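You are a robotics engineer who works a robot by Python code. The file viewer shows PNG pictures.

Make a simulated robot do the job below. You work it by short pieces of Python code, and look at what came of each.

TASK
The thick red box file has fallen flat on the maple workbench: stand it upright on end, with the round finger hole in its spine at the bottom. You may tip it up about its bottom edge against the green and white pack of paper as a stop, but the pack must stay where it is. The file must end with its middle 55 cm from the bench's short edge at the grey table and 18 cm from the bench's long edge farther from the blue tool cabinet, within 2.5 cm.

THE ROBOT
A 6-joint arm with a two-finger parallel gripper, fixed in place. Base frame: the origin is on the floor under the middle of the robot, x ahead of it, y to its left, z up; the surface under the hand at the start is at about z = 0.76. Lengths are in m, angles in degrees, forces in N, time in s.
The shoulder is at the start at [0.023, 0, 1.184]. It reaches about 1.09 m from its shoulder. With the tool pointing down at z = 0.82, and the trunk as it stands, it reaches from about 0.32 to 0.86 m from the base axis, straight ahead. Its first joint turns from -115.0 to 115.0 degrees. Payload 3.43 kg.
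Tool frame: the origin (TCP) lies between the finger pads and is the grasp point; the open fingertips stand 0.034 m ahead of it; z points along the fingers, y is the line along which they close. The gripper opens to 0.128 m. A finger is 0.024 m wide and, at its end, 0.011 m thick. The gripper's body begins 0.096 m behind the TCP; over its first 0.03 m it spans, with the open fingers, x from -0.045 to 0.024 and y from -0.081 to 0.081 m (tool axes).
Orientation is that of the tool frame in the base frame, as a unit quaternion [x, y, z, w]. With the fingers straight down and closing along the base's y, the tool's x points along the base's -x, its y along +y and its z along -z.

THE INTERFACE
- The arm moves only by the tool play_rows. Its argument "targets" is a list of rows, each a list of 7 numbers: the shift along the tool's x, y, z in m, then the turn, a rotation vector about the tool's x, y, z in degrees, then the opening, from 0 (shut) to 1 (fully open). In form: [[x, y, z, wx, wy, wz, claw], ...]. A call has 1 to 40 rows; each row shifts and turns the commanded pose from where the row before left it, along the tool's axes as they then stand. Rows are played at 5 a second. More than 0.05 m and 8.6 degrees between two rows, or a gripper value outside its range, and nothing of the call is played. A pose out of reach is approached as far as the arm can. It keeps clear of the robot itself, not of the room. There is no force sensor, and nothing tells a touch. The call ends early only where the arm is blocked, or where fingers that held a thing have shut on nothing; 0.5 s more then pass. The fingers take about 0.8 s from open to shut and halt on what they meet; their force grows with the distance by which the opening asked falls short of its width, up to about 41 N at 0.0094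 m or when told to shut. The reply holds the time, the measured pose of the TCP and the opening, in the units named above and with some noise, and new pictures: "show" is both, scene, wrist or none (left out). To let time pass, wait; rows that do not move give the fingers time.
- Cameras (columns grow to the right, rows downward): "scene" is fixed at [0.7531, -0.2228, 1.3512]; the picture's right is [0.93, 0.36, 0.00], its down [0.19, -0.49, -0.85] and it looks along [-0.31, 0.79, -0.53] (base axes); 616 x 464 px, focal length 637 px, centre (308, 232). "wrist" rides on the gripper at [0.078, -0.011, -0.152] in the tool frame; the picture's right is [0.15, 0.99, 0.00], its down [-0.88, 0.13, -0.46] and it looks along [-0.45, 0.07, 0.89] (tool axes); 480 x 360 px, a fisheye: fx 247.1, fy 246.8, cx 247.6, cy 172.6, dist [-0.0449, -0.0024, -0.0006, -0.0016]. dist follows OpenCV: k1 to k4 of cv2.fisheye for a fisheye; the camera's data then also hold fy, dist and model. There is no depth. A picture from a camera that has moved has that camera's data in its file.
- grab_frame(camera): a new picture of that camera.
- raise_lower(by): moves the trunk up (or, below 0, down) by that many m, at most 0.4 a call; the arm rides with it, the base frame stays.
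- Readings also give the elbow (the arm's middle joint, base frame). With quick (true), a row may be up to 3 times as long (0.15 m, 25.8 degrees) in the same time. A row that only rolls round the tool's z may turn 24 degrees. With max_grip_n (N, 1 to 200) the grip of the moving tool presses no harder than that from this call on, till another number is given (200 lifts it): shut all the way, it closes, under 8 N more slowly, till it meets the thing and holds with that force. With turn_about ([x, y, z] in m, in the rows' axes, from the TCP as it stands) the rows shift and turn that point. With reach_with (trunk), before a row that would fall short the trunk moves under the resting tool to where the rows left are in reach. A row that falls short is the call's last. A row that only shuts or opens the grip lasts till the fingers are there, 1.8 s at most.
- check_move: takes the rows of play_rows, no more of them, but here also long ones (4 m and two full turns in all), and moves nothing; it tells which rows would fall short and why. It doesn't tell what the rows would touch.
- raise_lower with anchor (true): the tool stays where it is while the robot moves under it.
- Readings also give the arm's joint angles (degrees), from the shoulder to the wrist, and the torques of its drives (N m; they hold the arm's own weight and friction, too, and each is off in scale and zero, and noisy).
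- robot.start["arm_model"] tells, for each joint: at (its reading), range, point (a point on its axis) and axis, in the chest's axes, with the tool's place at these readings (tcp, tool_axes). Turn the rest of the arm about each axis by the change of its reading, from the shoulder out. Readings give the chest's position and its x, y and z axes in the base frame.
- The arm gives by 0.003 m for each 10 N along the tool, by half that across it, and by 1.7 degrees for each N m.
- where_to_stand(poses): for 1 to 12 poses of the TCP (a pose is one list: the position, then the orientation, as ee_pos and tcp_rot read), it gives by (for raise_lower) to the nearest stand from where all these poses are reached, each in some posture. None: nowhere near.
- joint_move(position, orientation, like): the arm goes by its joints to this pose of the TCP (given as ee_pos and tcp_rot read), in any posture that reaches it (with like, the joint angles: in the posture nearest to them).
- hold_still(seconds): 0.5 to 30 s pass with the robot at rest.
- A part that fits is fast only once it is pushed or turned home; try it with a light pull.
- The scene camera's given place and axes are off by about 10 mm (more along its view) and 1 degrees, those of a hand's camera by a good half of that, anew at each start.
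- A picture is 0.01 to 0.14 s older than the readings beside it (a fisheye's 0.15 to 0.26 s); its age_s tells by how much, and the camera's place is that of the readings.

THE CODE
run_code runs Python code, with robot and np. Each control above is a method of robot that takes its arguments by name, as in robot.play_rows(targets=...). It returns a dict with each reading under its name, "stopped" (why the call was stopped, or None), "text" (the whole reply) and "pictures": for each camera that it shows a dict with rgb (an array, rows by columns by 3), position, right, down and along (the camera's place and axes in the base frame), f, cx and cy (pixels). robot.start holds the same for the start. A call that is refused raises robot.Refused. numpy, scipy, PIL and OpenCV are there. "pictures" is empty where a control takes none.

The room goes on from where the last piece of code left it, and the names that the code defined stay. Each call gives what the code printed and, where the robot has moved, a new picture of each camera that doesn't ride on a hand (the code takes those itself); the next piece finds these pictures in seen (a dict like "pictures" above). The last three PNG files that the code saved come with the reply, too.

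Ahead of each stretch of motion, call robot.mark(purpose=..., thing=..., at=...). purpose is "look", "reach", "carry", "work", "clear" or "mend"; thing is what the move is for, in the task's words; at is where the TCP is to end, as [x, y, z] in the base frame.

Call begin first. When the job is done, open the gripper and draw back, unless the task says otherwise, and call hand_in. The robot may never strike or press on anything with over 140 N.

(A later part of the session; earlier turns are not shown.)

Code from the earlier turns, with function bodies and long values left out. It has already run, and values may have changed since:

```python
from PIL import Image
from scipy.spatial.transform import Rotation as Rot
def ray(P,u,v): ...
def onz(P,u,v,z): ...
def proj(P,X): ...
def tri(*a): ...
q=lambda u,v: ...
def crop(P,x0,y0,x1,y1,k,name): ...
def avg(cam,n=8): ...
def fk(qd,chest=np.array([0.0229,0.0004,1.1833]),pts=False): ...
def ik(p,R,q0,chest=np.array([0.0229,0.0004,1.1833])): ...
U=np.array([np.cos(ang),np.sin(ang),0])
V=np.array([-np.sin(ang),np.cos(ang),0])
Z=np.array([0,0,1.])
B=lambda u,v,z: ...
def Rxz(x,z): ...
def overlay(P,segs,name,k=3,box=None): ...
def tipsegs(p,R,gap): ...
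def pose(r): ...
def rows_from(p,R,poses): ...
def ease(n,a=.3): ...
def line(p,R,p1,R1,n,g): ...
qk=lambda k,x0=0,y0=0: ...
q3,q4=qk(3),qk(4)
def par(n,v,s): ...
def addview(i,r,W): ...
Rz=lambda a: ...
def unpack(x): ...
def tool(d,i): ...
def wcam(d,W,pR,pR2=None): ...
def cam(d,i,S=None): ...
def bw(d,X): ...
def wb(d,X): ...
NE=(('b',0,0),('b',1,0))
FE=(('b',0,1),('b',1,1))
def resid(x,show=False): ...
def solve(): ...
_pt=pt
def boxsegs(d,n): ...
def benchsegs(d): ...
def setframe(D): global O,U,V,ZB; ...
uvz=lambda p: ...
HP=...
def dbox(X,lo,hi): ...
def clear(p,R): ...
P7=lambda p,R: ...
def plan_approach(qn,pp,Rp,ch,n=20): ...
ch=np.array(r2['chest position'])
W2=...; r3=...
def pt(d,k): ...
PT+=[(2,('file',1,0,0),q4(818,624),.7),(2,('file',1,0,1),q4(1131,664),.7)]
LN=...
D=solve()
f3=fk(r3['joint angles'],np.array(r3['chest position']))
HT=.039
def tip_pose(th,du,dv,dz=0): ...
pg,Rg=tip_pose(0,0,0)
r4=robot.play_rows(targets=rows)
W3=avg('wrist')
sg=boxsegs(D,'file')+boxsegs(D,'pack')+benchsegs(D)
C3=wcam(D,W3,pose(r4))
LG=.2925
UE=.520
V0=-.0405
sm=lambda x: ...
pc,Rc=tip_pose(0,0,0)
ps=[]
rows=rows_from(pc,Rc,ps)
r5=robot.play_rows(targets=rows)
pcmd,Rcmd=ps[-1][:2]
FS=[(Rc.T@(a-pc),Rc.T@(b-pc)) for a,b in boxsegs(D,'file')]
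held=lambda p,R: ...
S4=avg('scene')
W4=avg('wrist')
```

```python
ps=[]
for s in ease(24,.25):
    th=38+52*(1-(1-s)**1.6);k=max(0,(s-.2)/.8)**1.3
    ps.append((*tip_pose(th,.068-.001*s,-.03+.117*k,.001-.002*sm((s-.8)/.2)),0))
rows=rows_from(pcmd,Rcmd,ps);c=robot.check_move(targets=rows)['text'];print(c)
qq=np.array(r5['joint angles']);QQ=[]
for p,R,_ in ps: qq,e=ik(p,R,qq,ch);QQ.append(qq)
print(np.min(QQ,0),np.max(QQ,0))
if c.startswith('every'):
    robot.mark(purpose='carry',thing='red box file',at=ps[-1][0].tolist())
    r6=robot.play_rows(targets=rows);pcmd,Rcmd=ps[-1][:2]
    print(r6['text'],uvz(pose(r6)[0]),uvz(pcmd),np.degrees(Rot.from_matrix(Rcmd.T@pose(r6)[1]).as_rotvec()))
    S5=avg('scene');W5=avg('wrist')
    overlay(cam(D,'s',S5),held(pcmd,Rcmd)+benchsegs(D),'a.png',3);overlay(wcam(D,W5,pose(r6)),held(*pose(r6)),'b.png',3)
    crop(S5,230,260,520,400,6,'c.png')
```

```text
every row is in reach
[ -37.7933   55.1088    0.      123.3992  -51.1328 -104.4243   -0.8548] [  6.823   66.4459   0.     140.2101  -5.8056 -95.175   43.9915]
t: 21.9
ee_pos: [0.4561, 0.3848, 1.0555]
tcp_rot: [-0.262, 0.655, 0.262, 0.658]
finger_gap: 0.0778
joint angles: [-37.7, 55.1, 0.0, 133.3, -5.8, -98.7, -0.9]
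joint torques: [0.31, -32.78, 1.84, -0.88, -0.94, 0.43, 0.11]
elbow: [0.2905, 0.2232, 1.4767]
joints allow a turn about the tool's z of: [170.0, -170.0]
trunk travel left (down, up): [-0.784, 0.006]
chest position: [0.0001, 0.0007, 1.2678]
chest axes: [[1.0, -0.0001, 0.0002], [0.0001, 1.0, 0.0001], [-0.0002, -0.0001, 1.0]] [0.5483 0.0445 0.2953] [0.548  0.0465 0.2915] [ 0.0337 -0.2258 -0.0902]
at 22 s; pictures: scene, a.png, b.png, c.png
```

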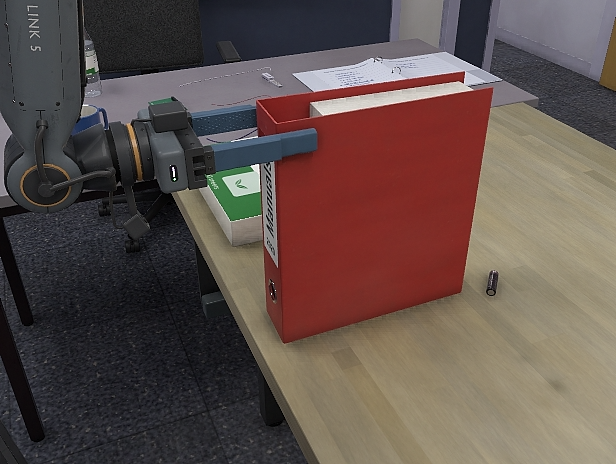

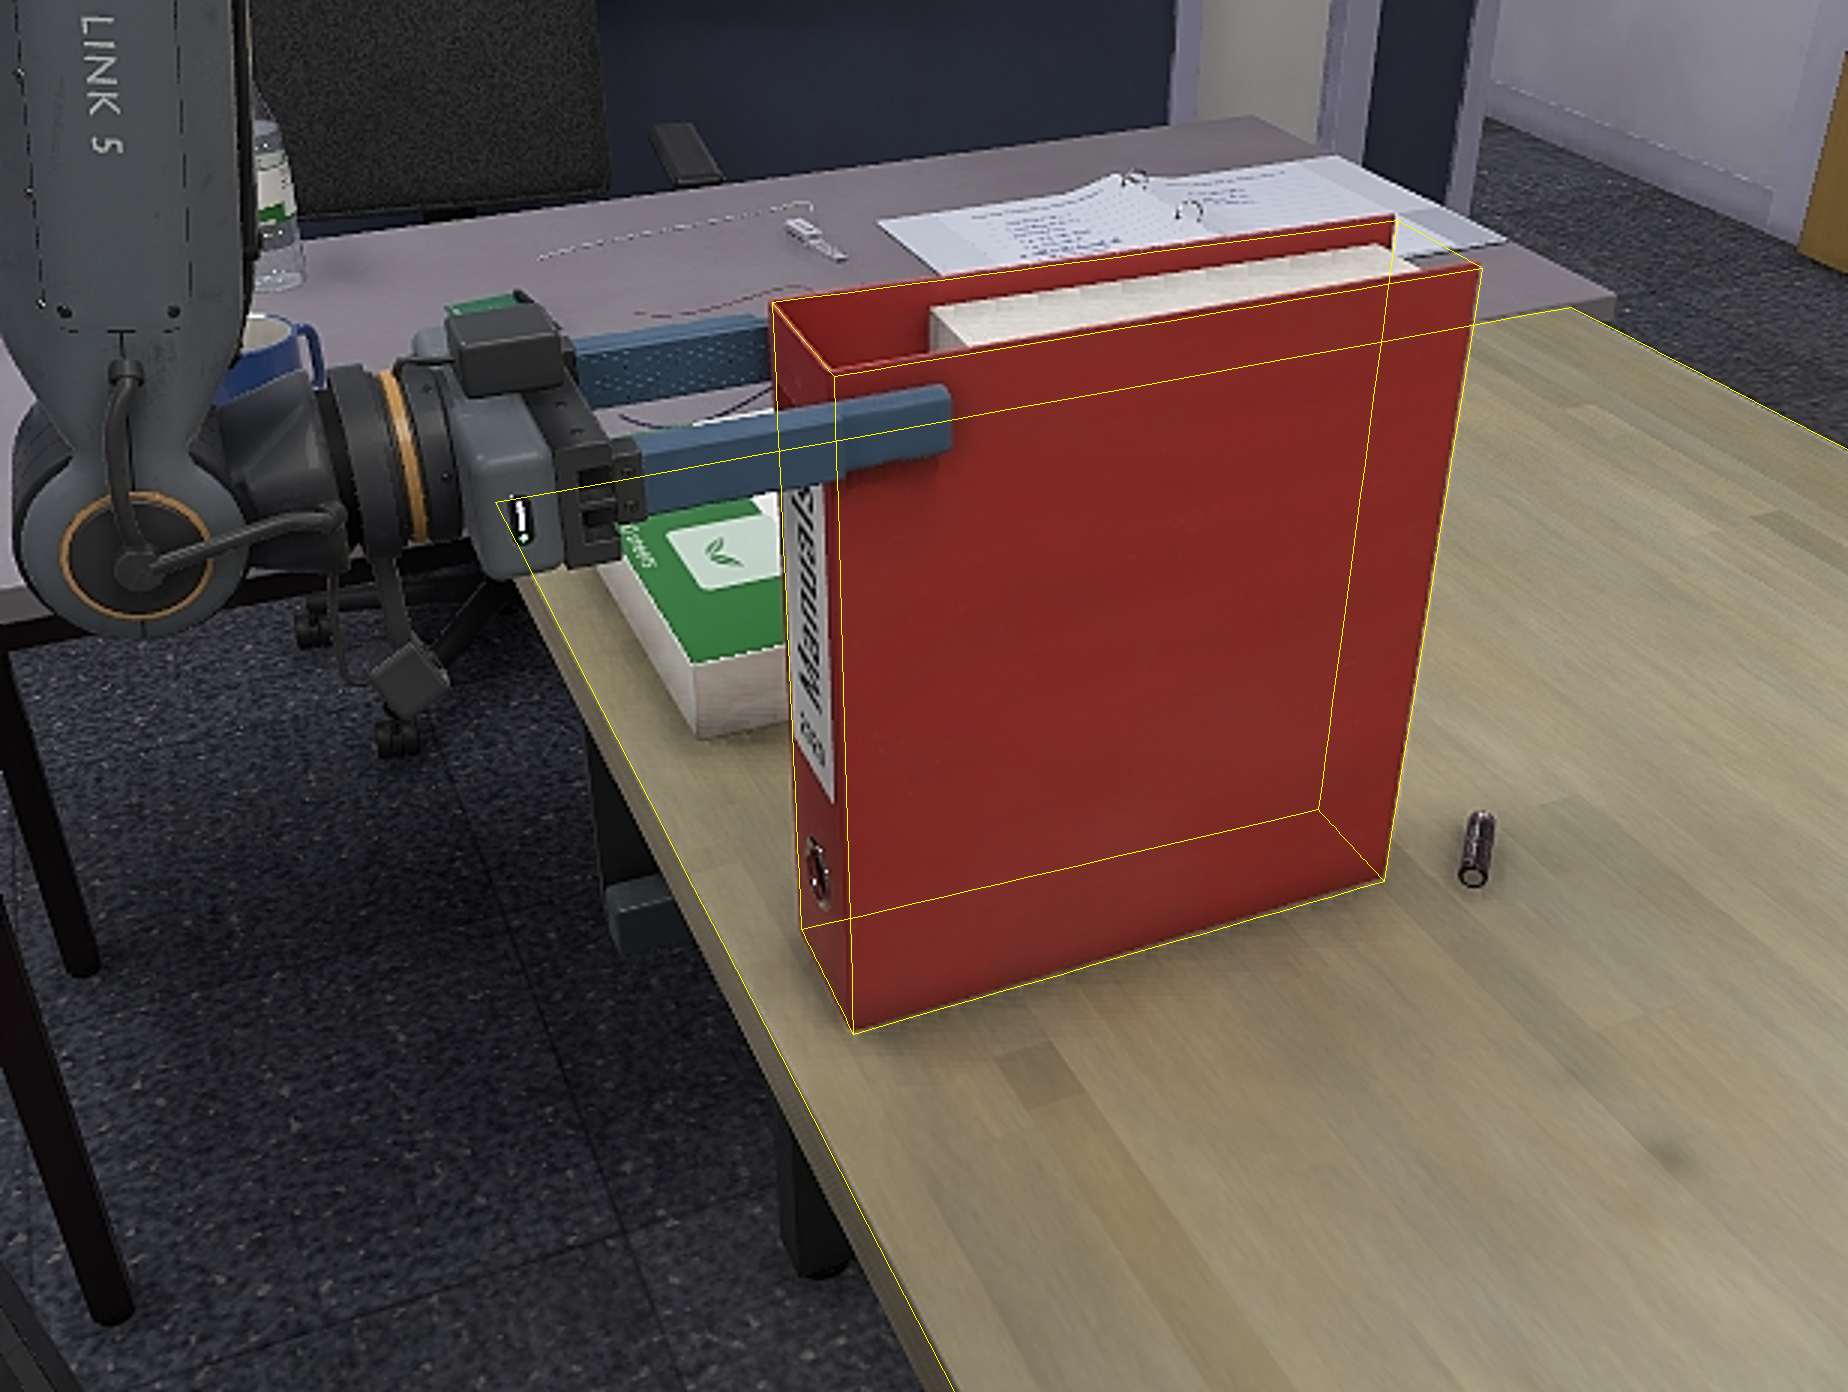

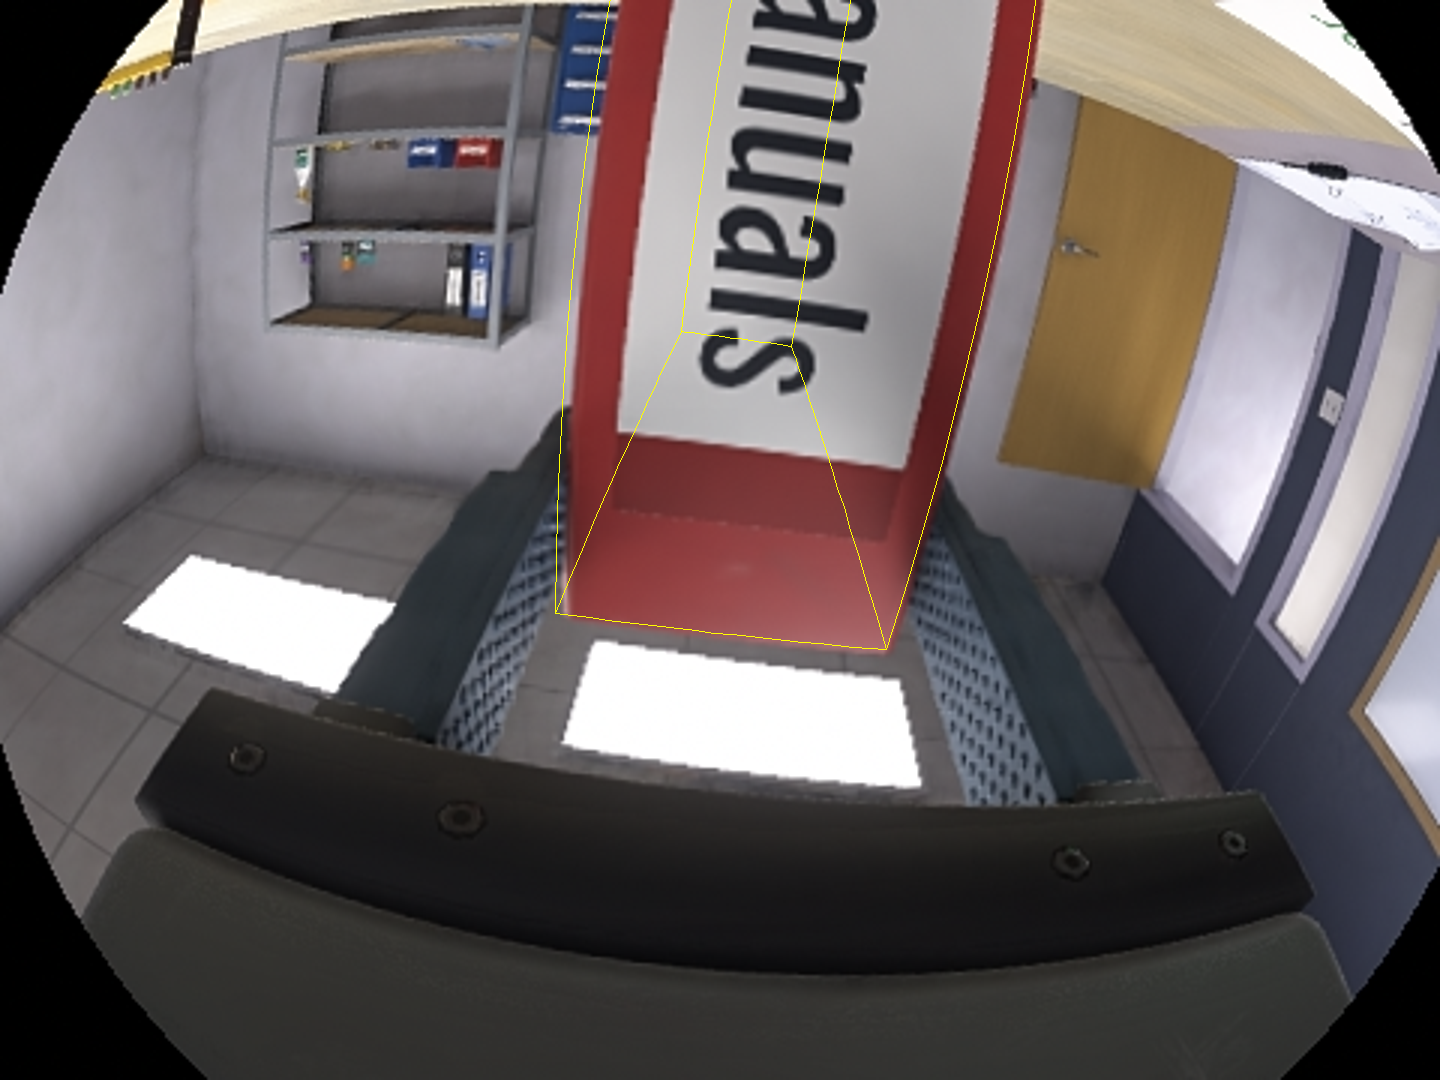

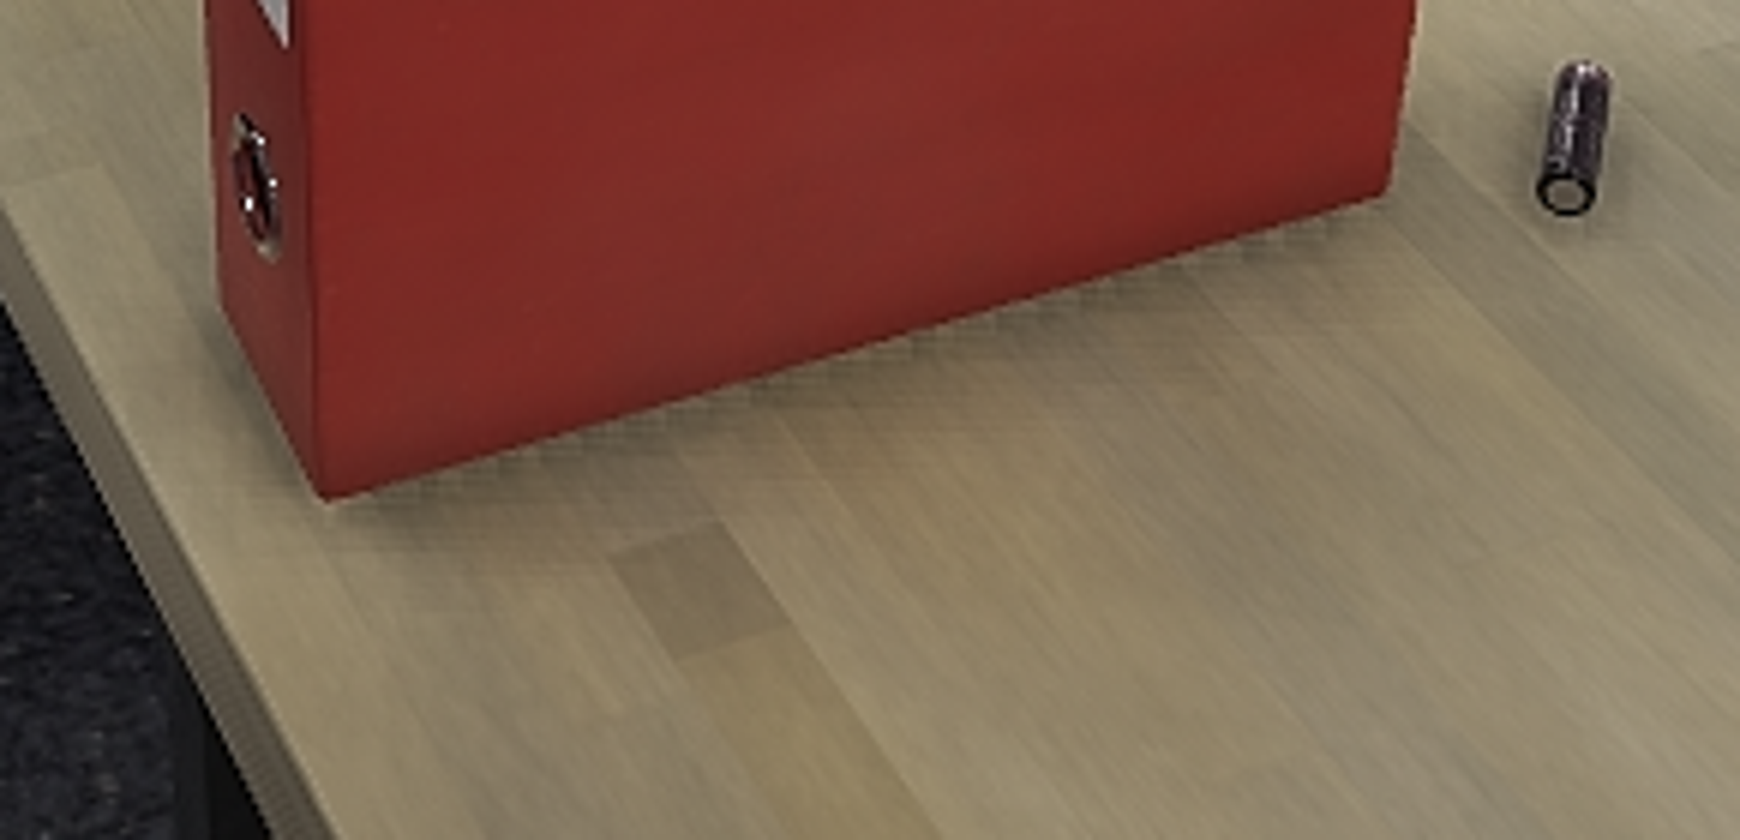

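```python
Cs=cam(D,'s');qc=qk(6,230,260)
a_,b_,c_=[uvz(onz(Cs,*qc(*x),ZB)) for x in[(218,303),(326,504),(1388,195)]];mid=(a_+c_)/2;print(a_,b_,c_,'middle',mid)
pd=pcmd-Z*.0025
ps=[(pcmd-Z*.0013,Rcmd,0),(pd,Rcmd,0),(pd,Rcmd,1)]
for s in ease(10,.35):
    ps.append((pd-V*.145*(1-(1-s)**1.5)+U*.11*max(0,(s-.3)/.7)**1.6,Rcmd,1))
print([round(dbox(np.array([uvz(p+R@h) for h in HP]),[.508,.034,0],[.589,.322,.318]),3) for p,R,_ in ps])
rows=rows_from(pcmd,Rcmd,ps);c=robot.check_move(targets=rows)['text'];print(c)
if c.startswith('every') and np.hypot(mid[0]-.55,mid[1]-.18)<.012:
    robot.mark(purpose='clear',thing='red box file',at=ps[-1][0].tolist())
    r7=robot.play_rows(targets=rows);print(r7['text'],uvz(pose(r7)[0]))
    S6=avg('scene');W6=avg('wrist')
    Image.fromarray(S6['rgb']).resize((1848,1392),Image.BICUBIC).save('a.png');overlay(wcam(D,W6,pose(r7)),held(pcmd,Rcmd)+boxsegs(D,'pack'),'b.png',3)
```

```text
[0.5116 0.0364 0.    ] [0.5876 0.0349 0.    ] [0.5873 0.3183 0.    ] middle [0.5495 0.1774 0.    ]
[np.float64(0.023), np.float64(0.023), np.float64(0.023), np.float64(0.023), np.float64(0.023), np.float64(0.023), np.float64(0.031), np.float64(0.047), np.float64(0.066), np.float64(0.082), np.float64(0.092), np.float64(0.096), np.float64(0.097)]
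every row is in reach
t: 25.6
ee_pos: [0.4313, 0.2038, 1.0468]
tcp_rot: [-0.26, 0.656, 0.266, 0.657]
finger_gap: 0.1278
joint angles: [-7.0, 59.1, 0.0, 144.4, -38.9, -108.9, -14.2]
joint torques: [-1.01, -35.3, 2.23, 0.99, -0.17, -1.16, -0.04]
elbow: [0.3786, 0.0471, 1.4475]
joints allow a turn about the tool's z of: [180.0, -150.0]
trunk travel left (down, up): [-0.784, 0.006]
chest position: [0.0003, 0.0009, 1.2678]
chest axes: [[1.0, 0.0001, 0.0], [-0.0001, 1.0, -0.0001], [0.0, 0.0001, 1.0]] [ 0.6592 -0.1007  0.2866]
at 26 s; pictures: scene, a.png, b.png
```

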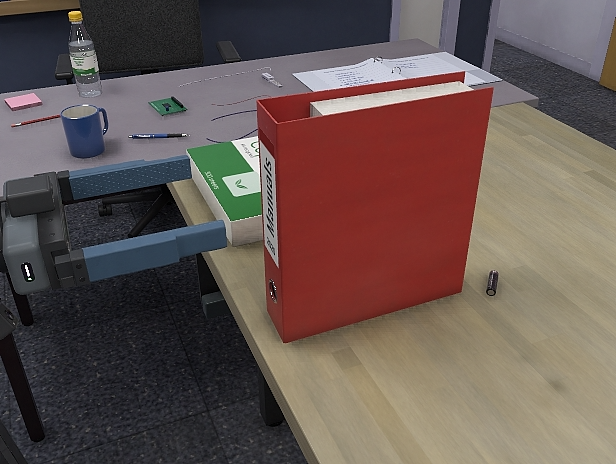

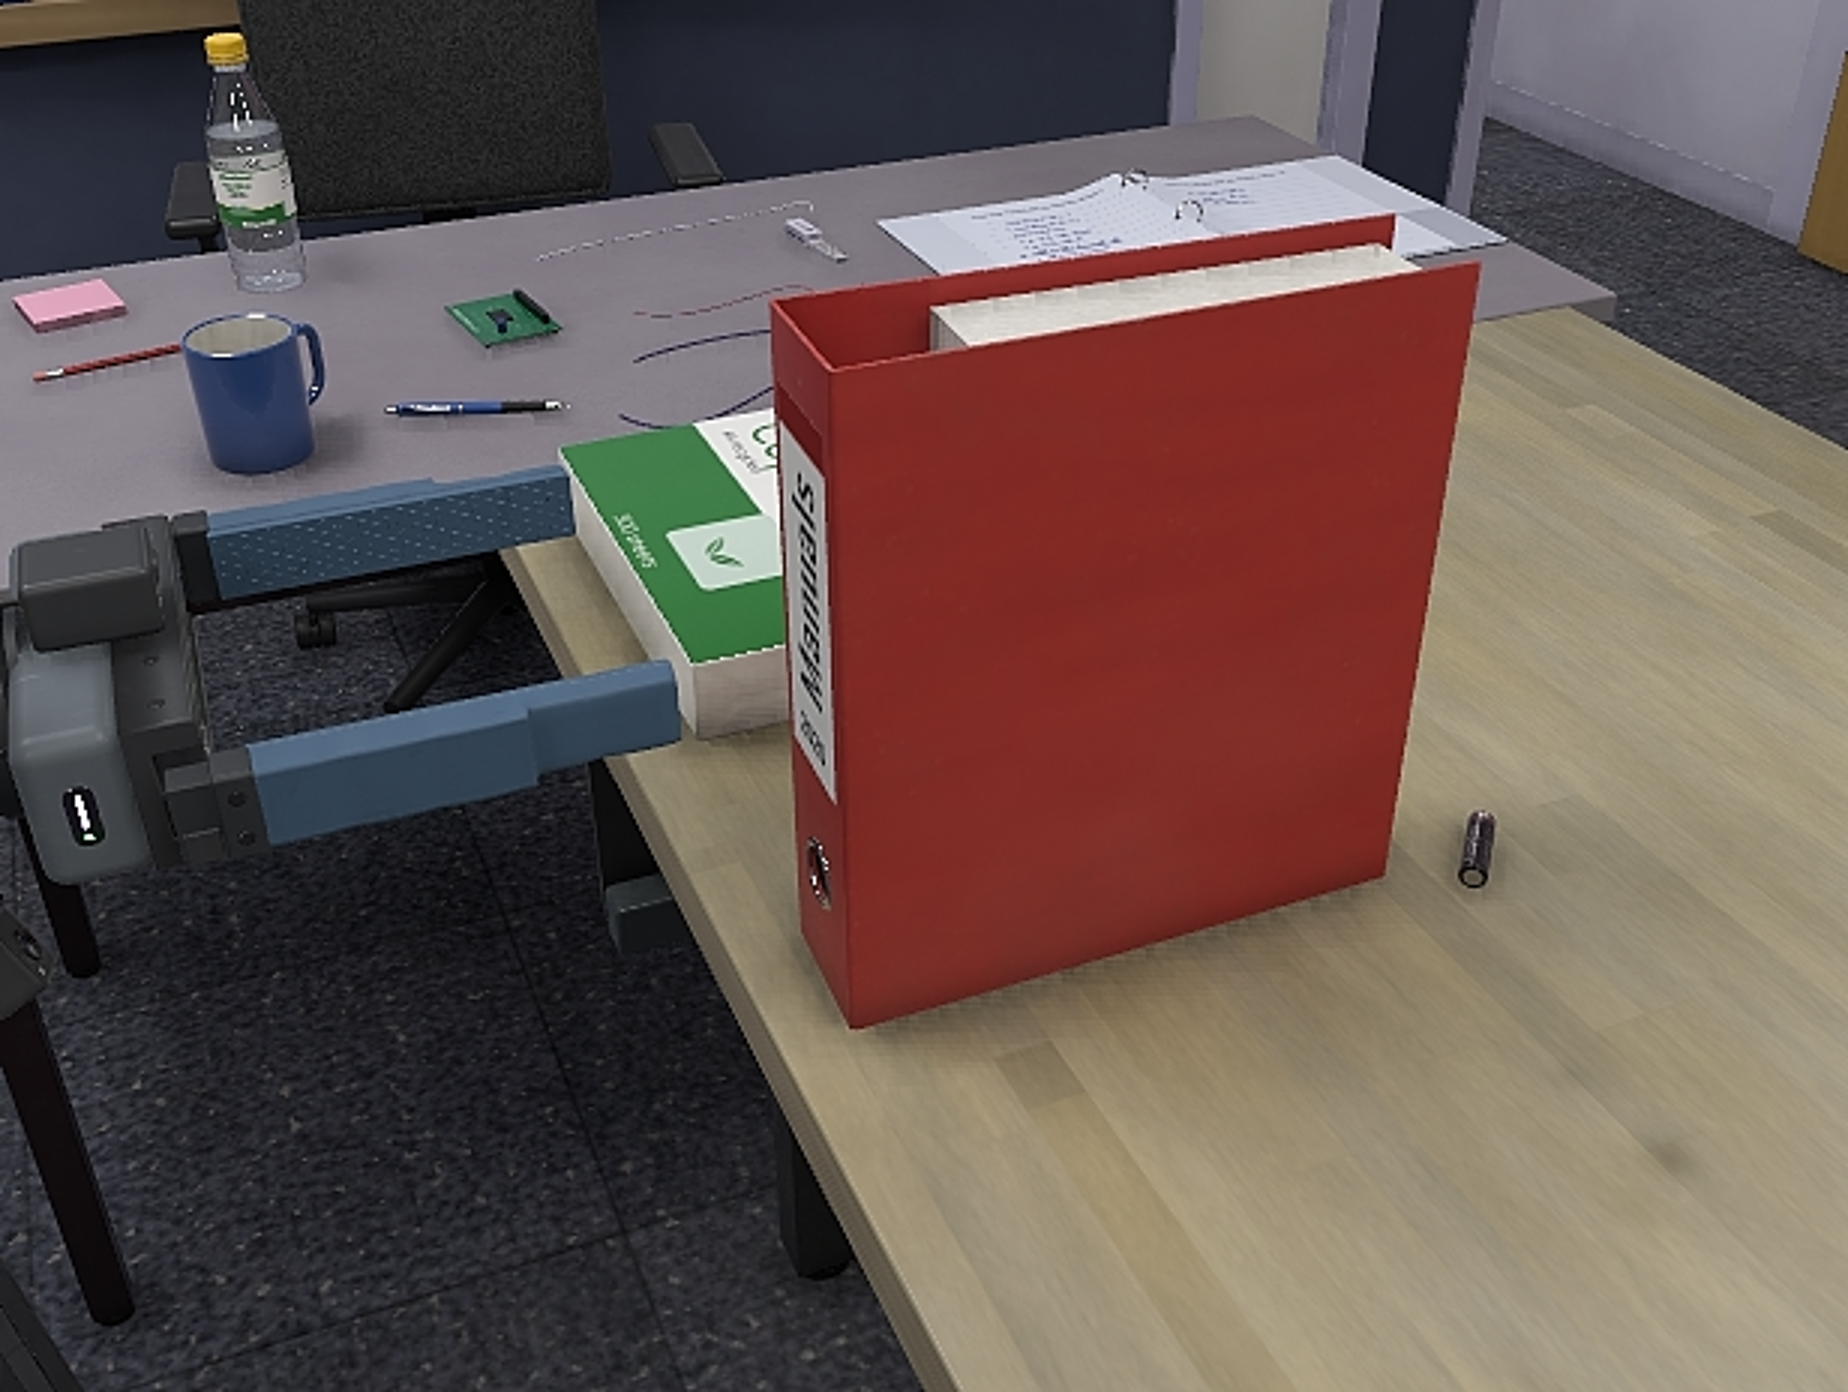

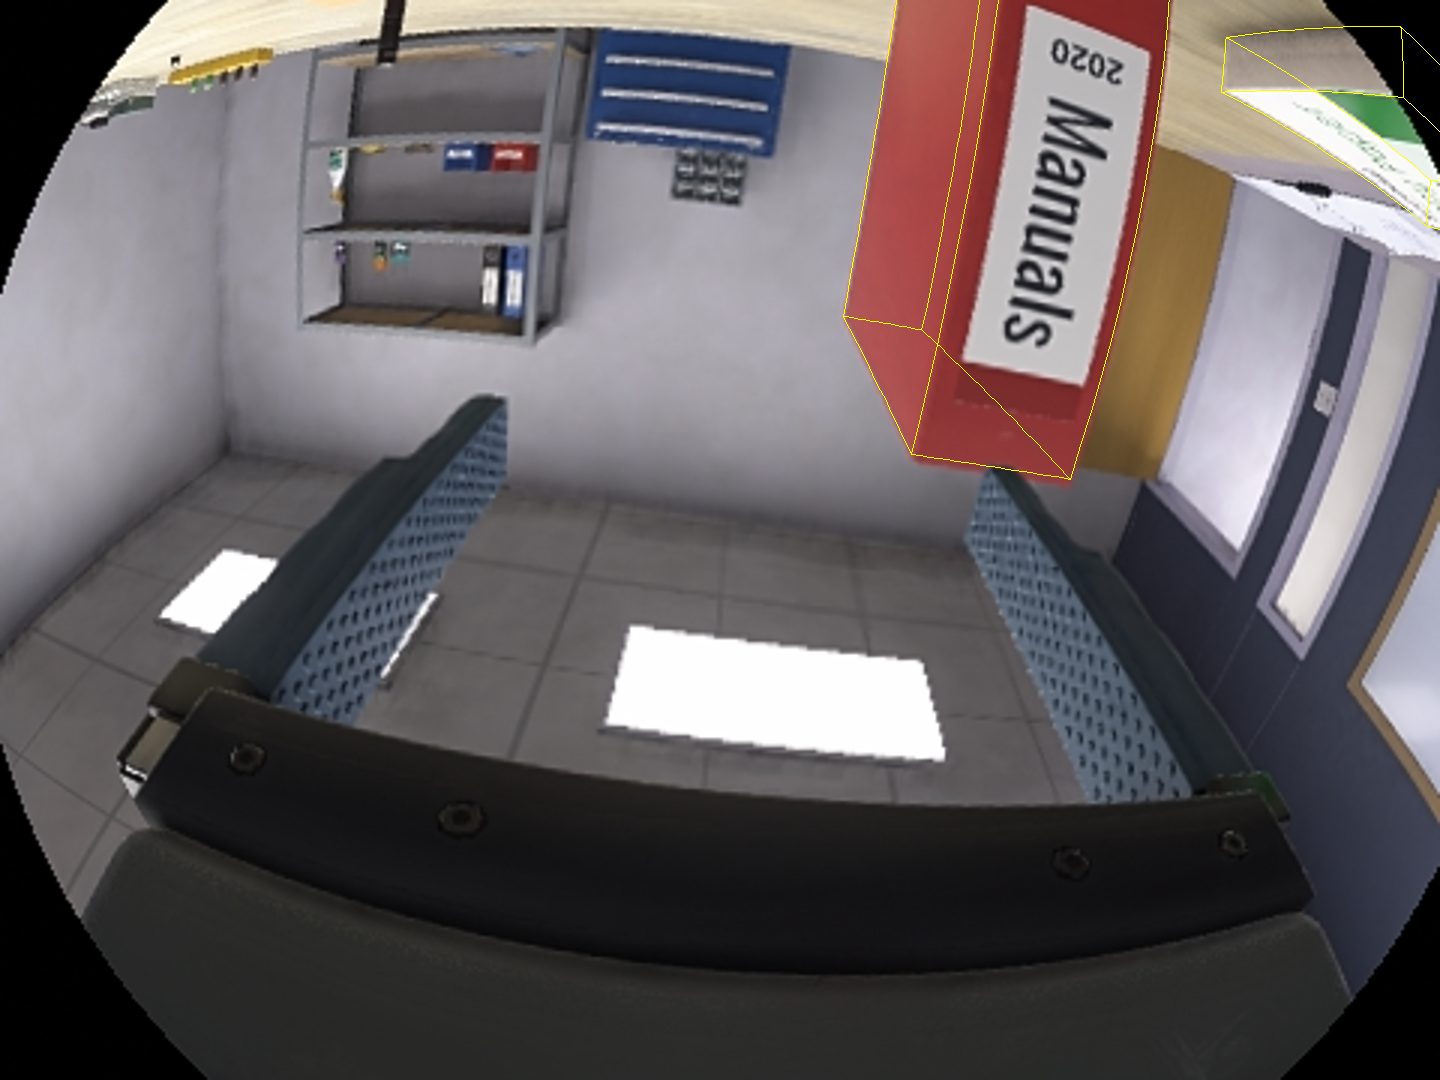

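```python
top=np.array([uvz(onz(Cs,*q3(*x),ZB+.319)) for x in[(770,299),(833,371),(1480,261),(1395,214)]]);print(top,top.mean(0))
bot=np.array([uvz(onz(Cs,*q3(*x),ZB)) for x in[(800,932),(1385,877)]]);print(bot.mean(0))
```

```text
[[0.5138 0.0376 0.319 ]
 [0.5904 0.0351 0.319 ]
 [0.5898 0.3162 0.319 ]
 [0.5267 0.3186 0.319 ]] [0.5552 0.1769 0.319 ]
[0.5499 0.1779 0.    ]
at 26 s; pictures: none, as the robot has not moved
```

Request:
hand_in()

```text
Handed in.
```

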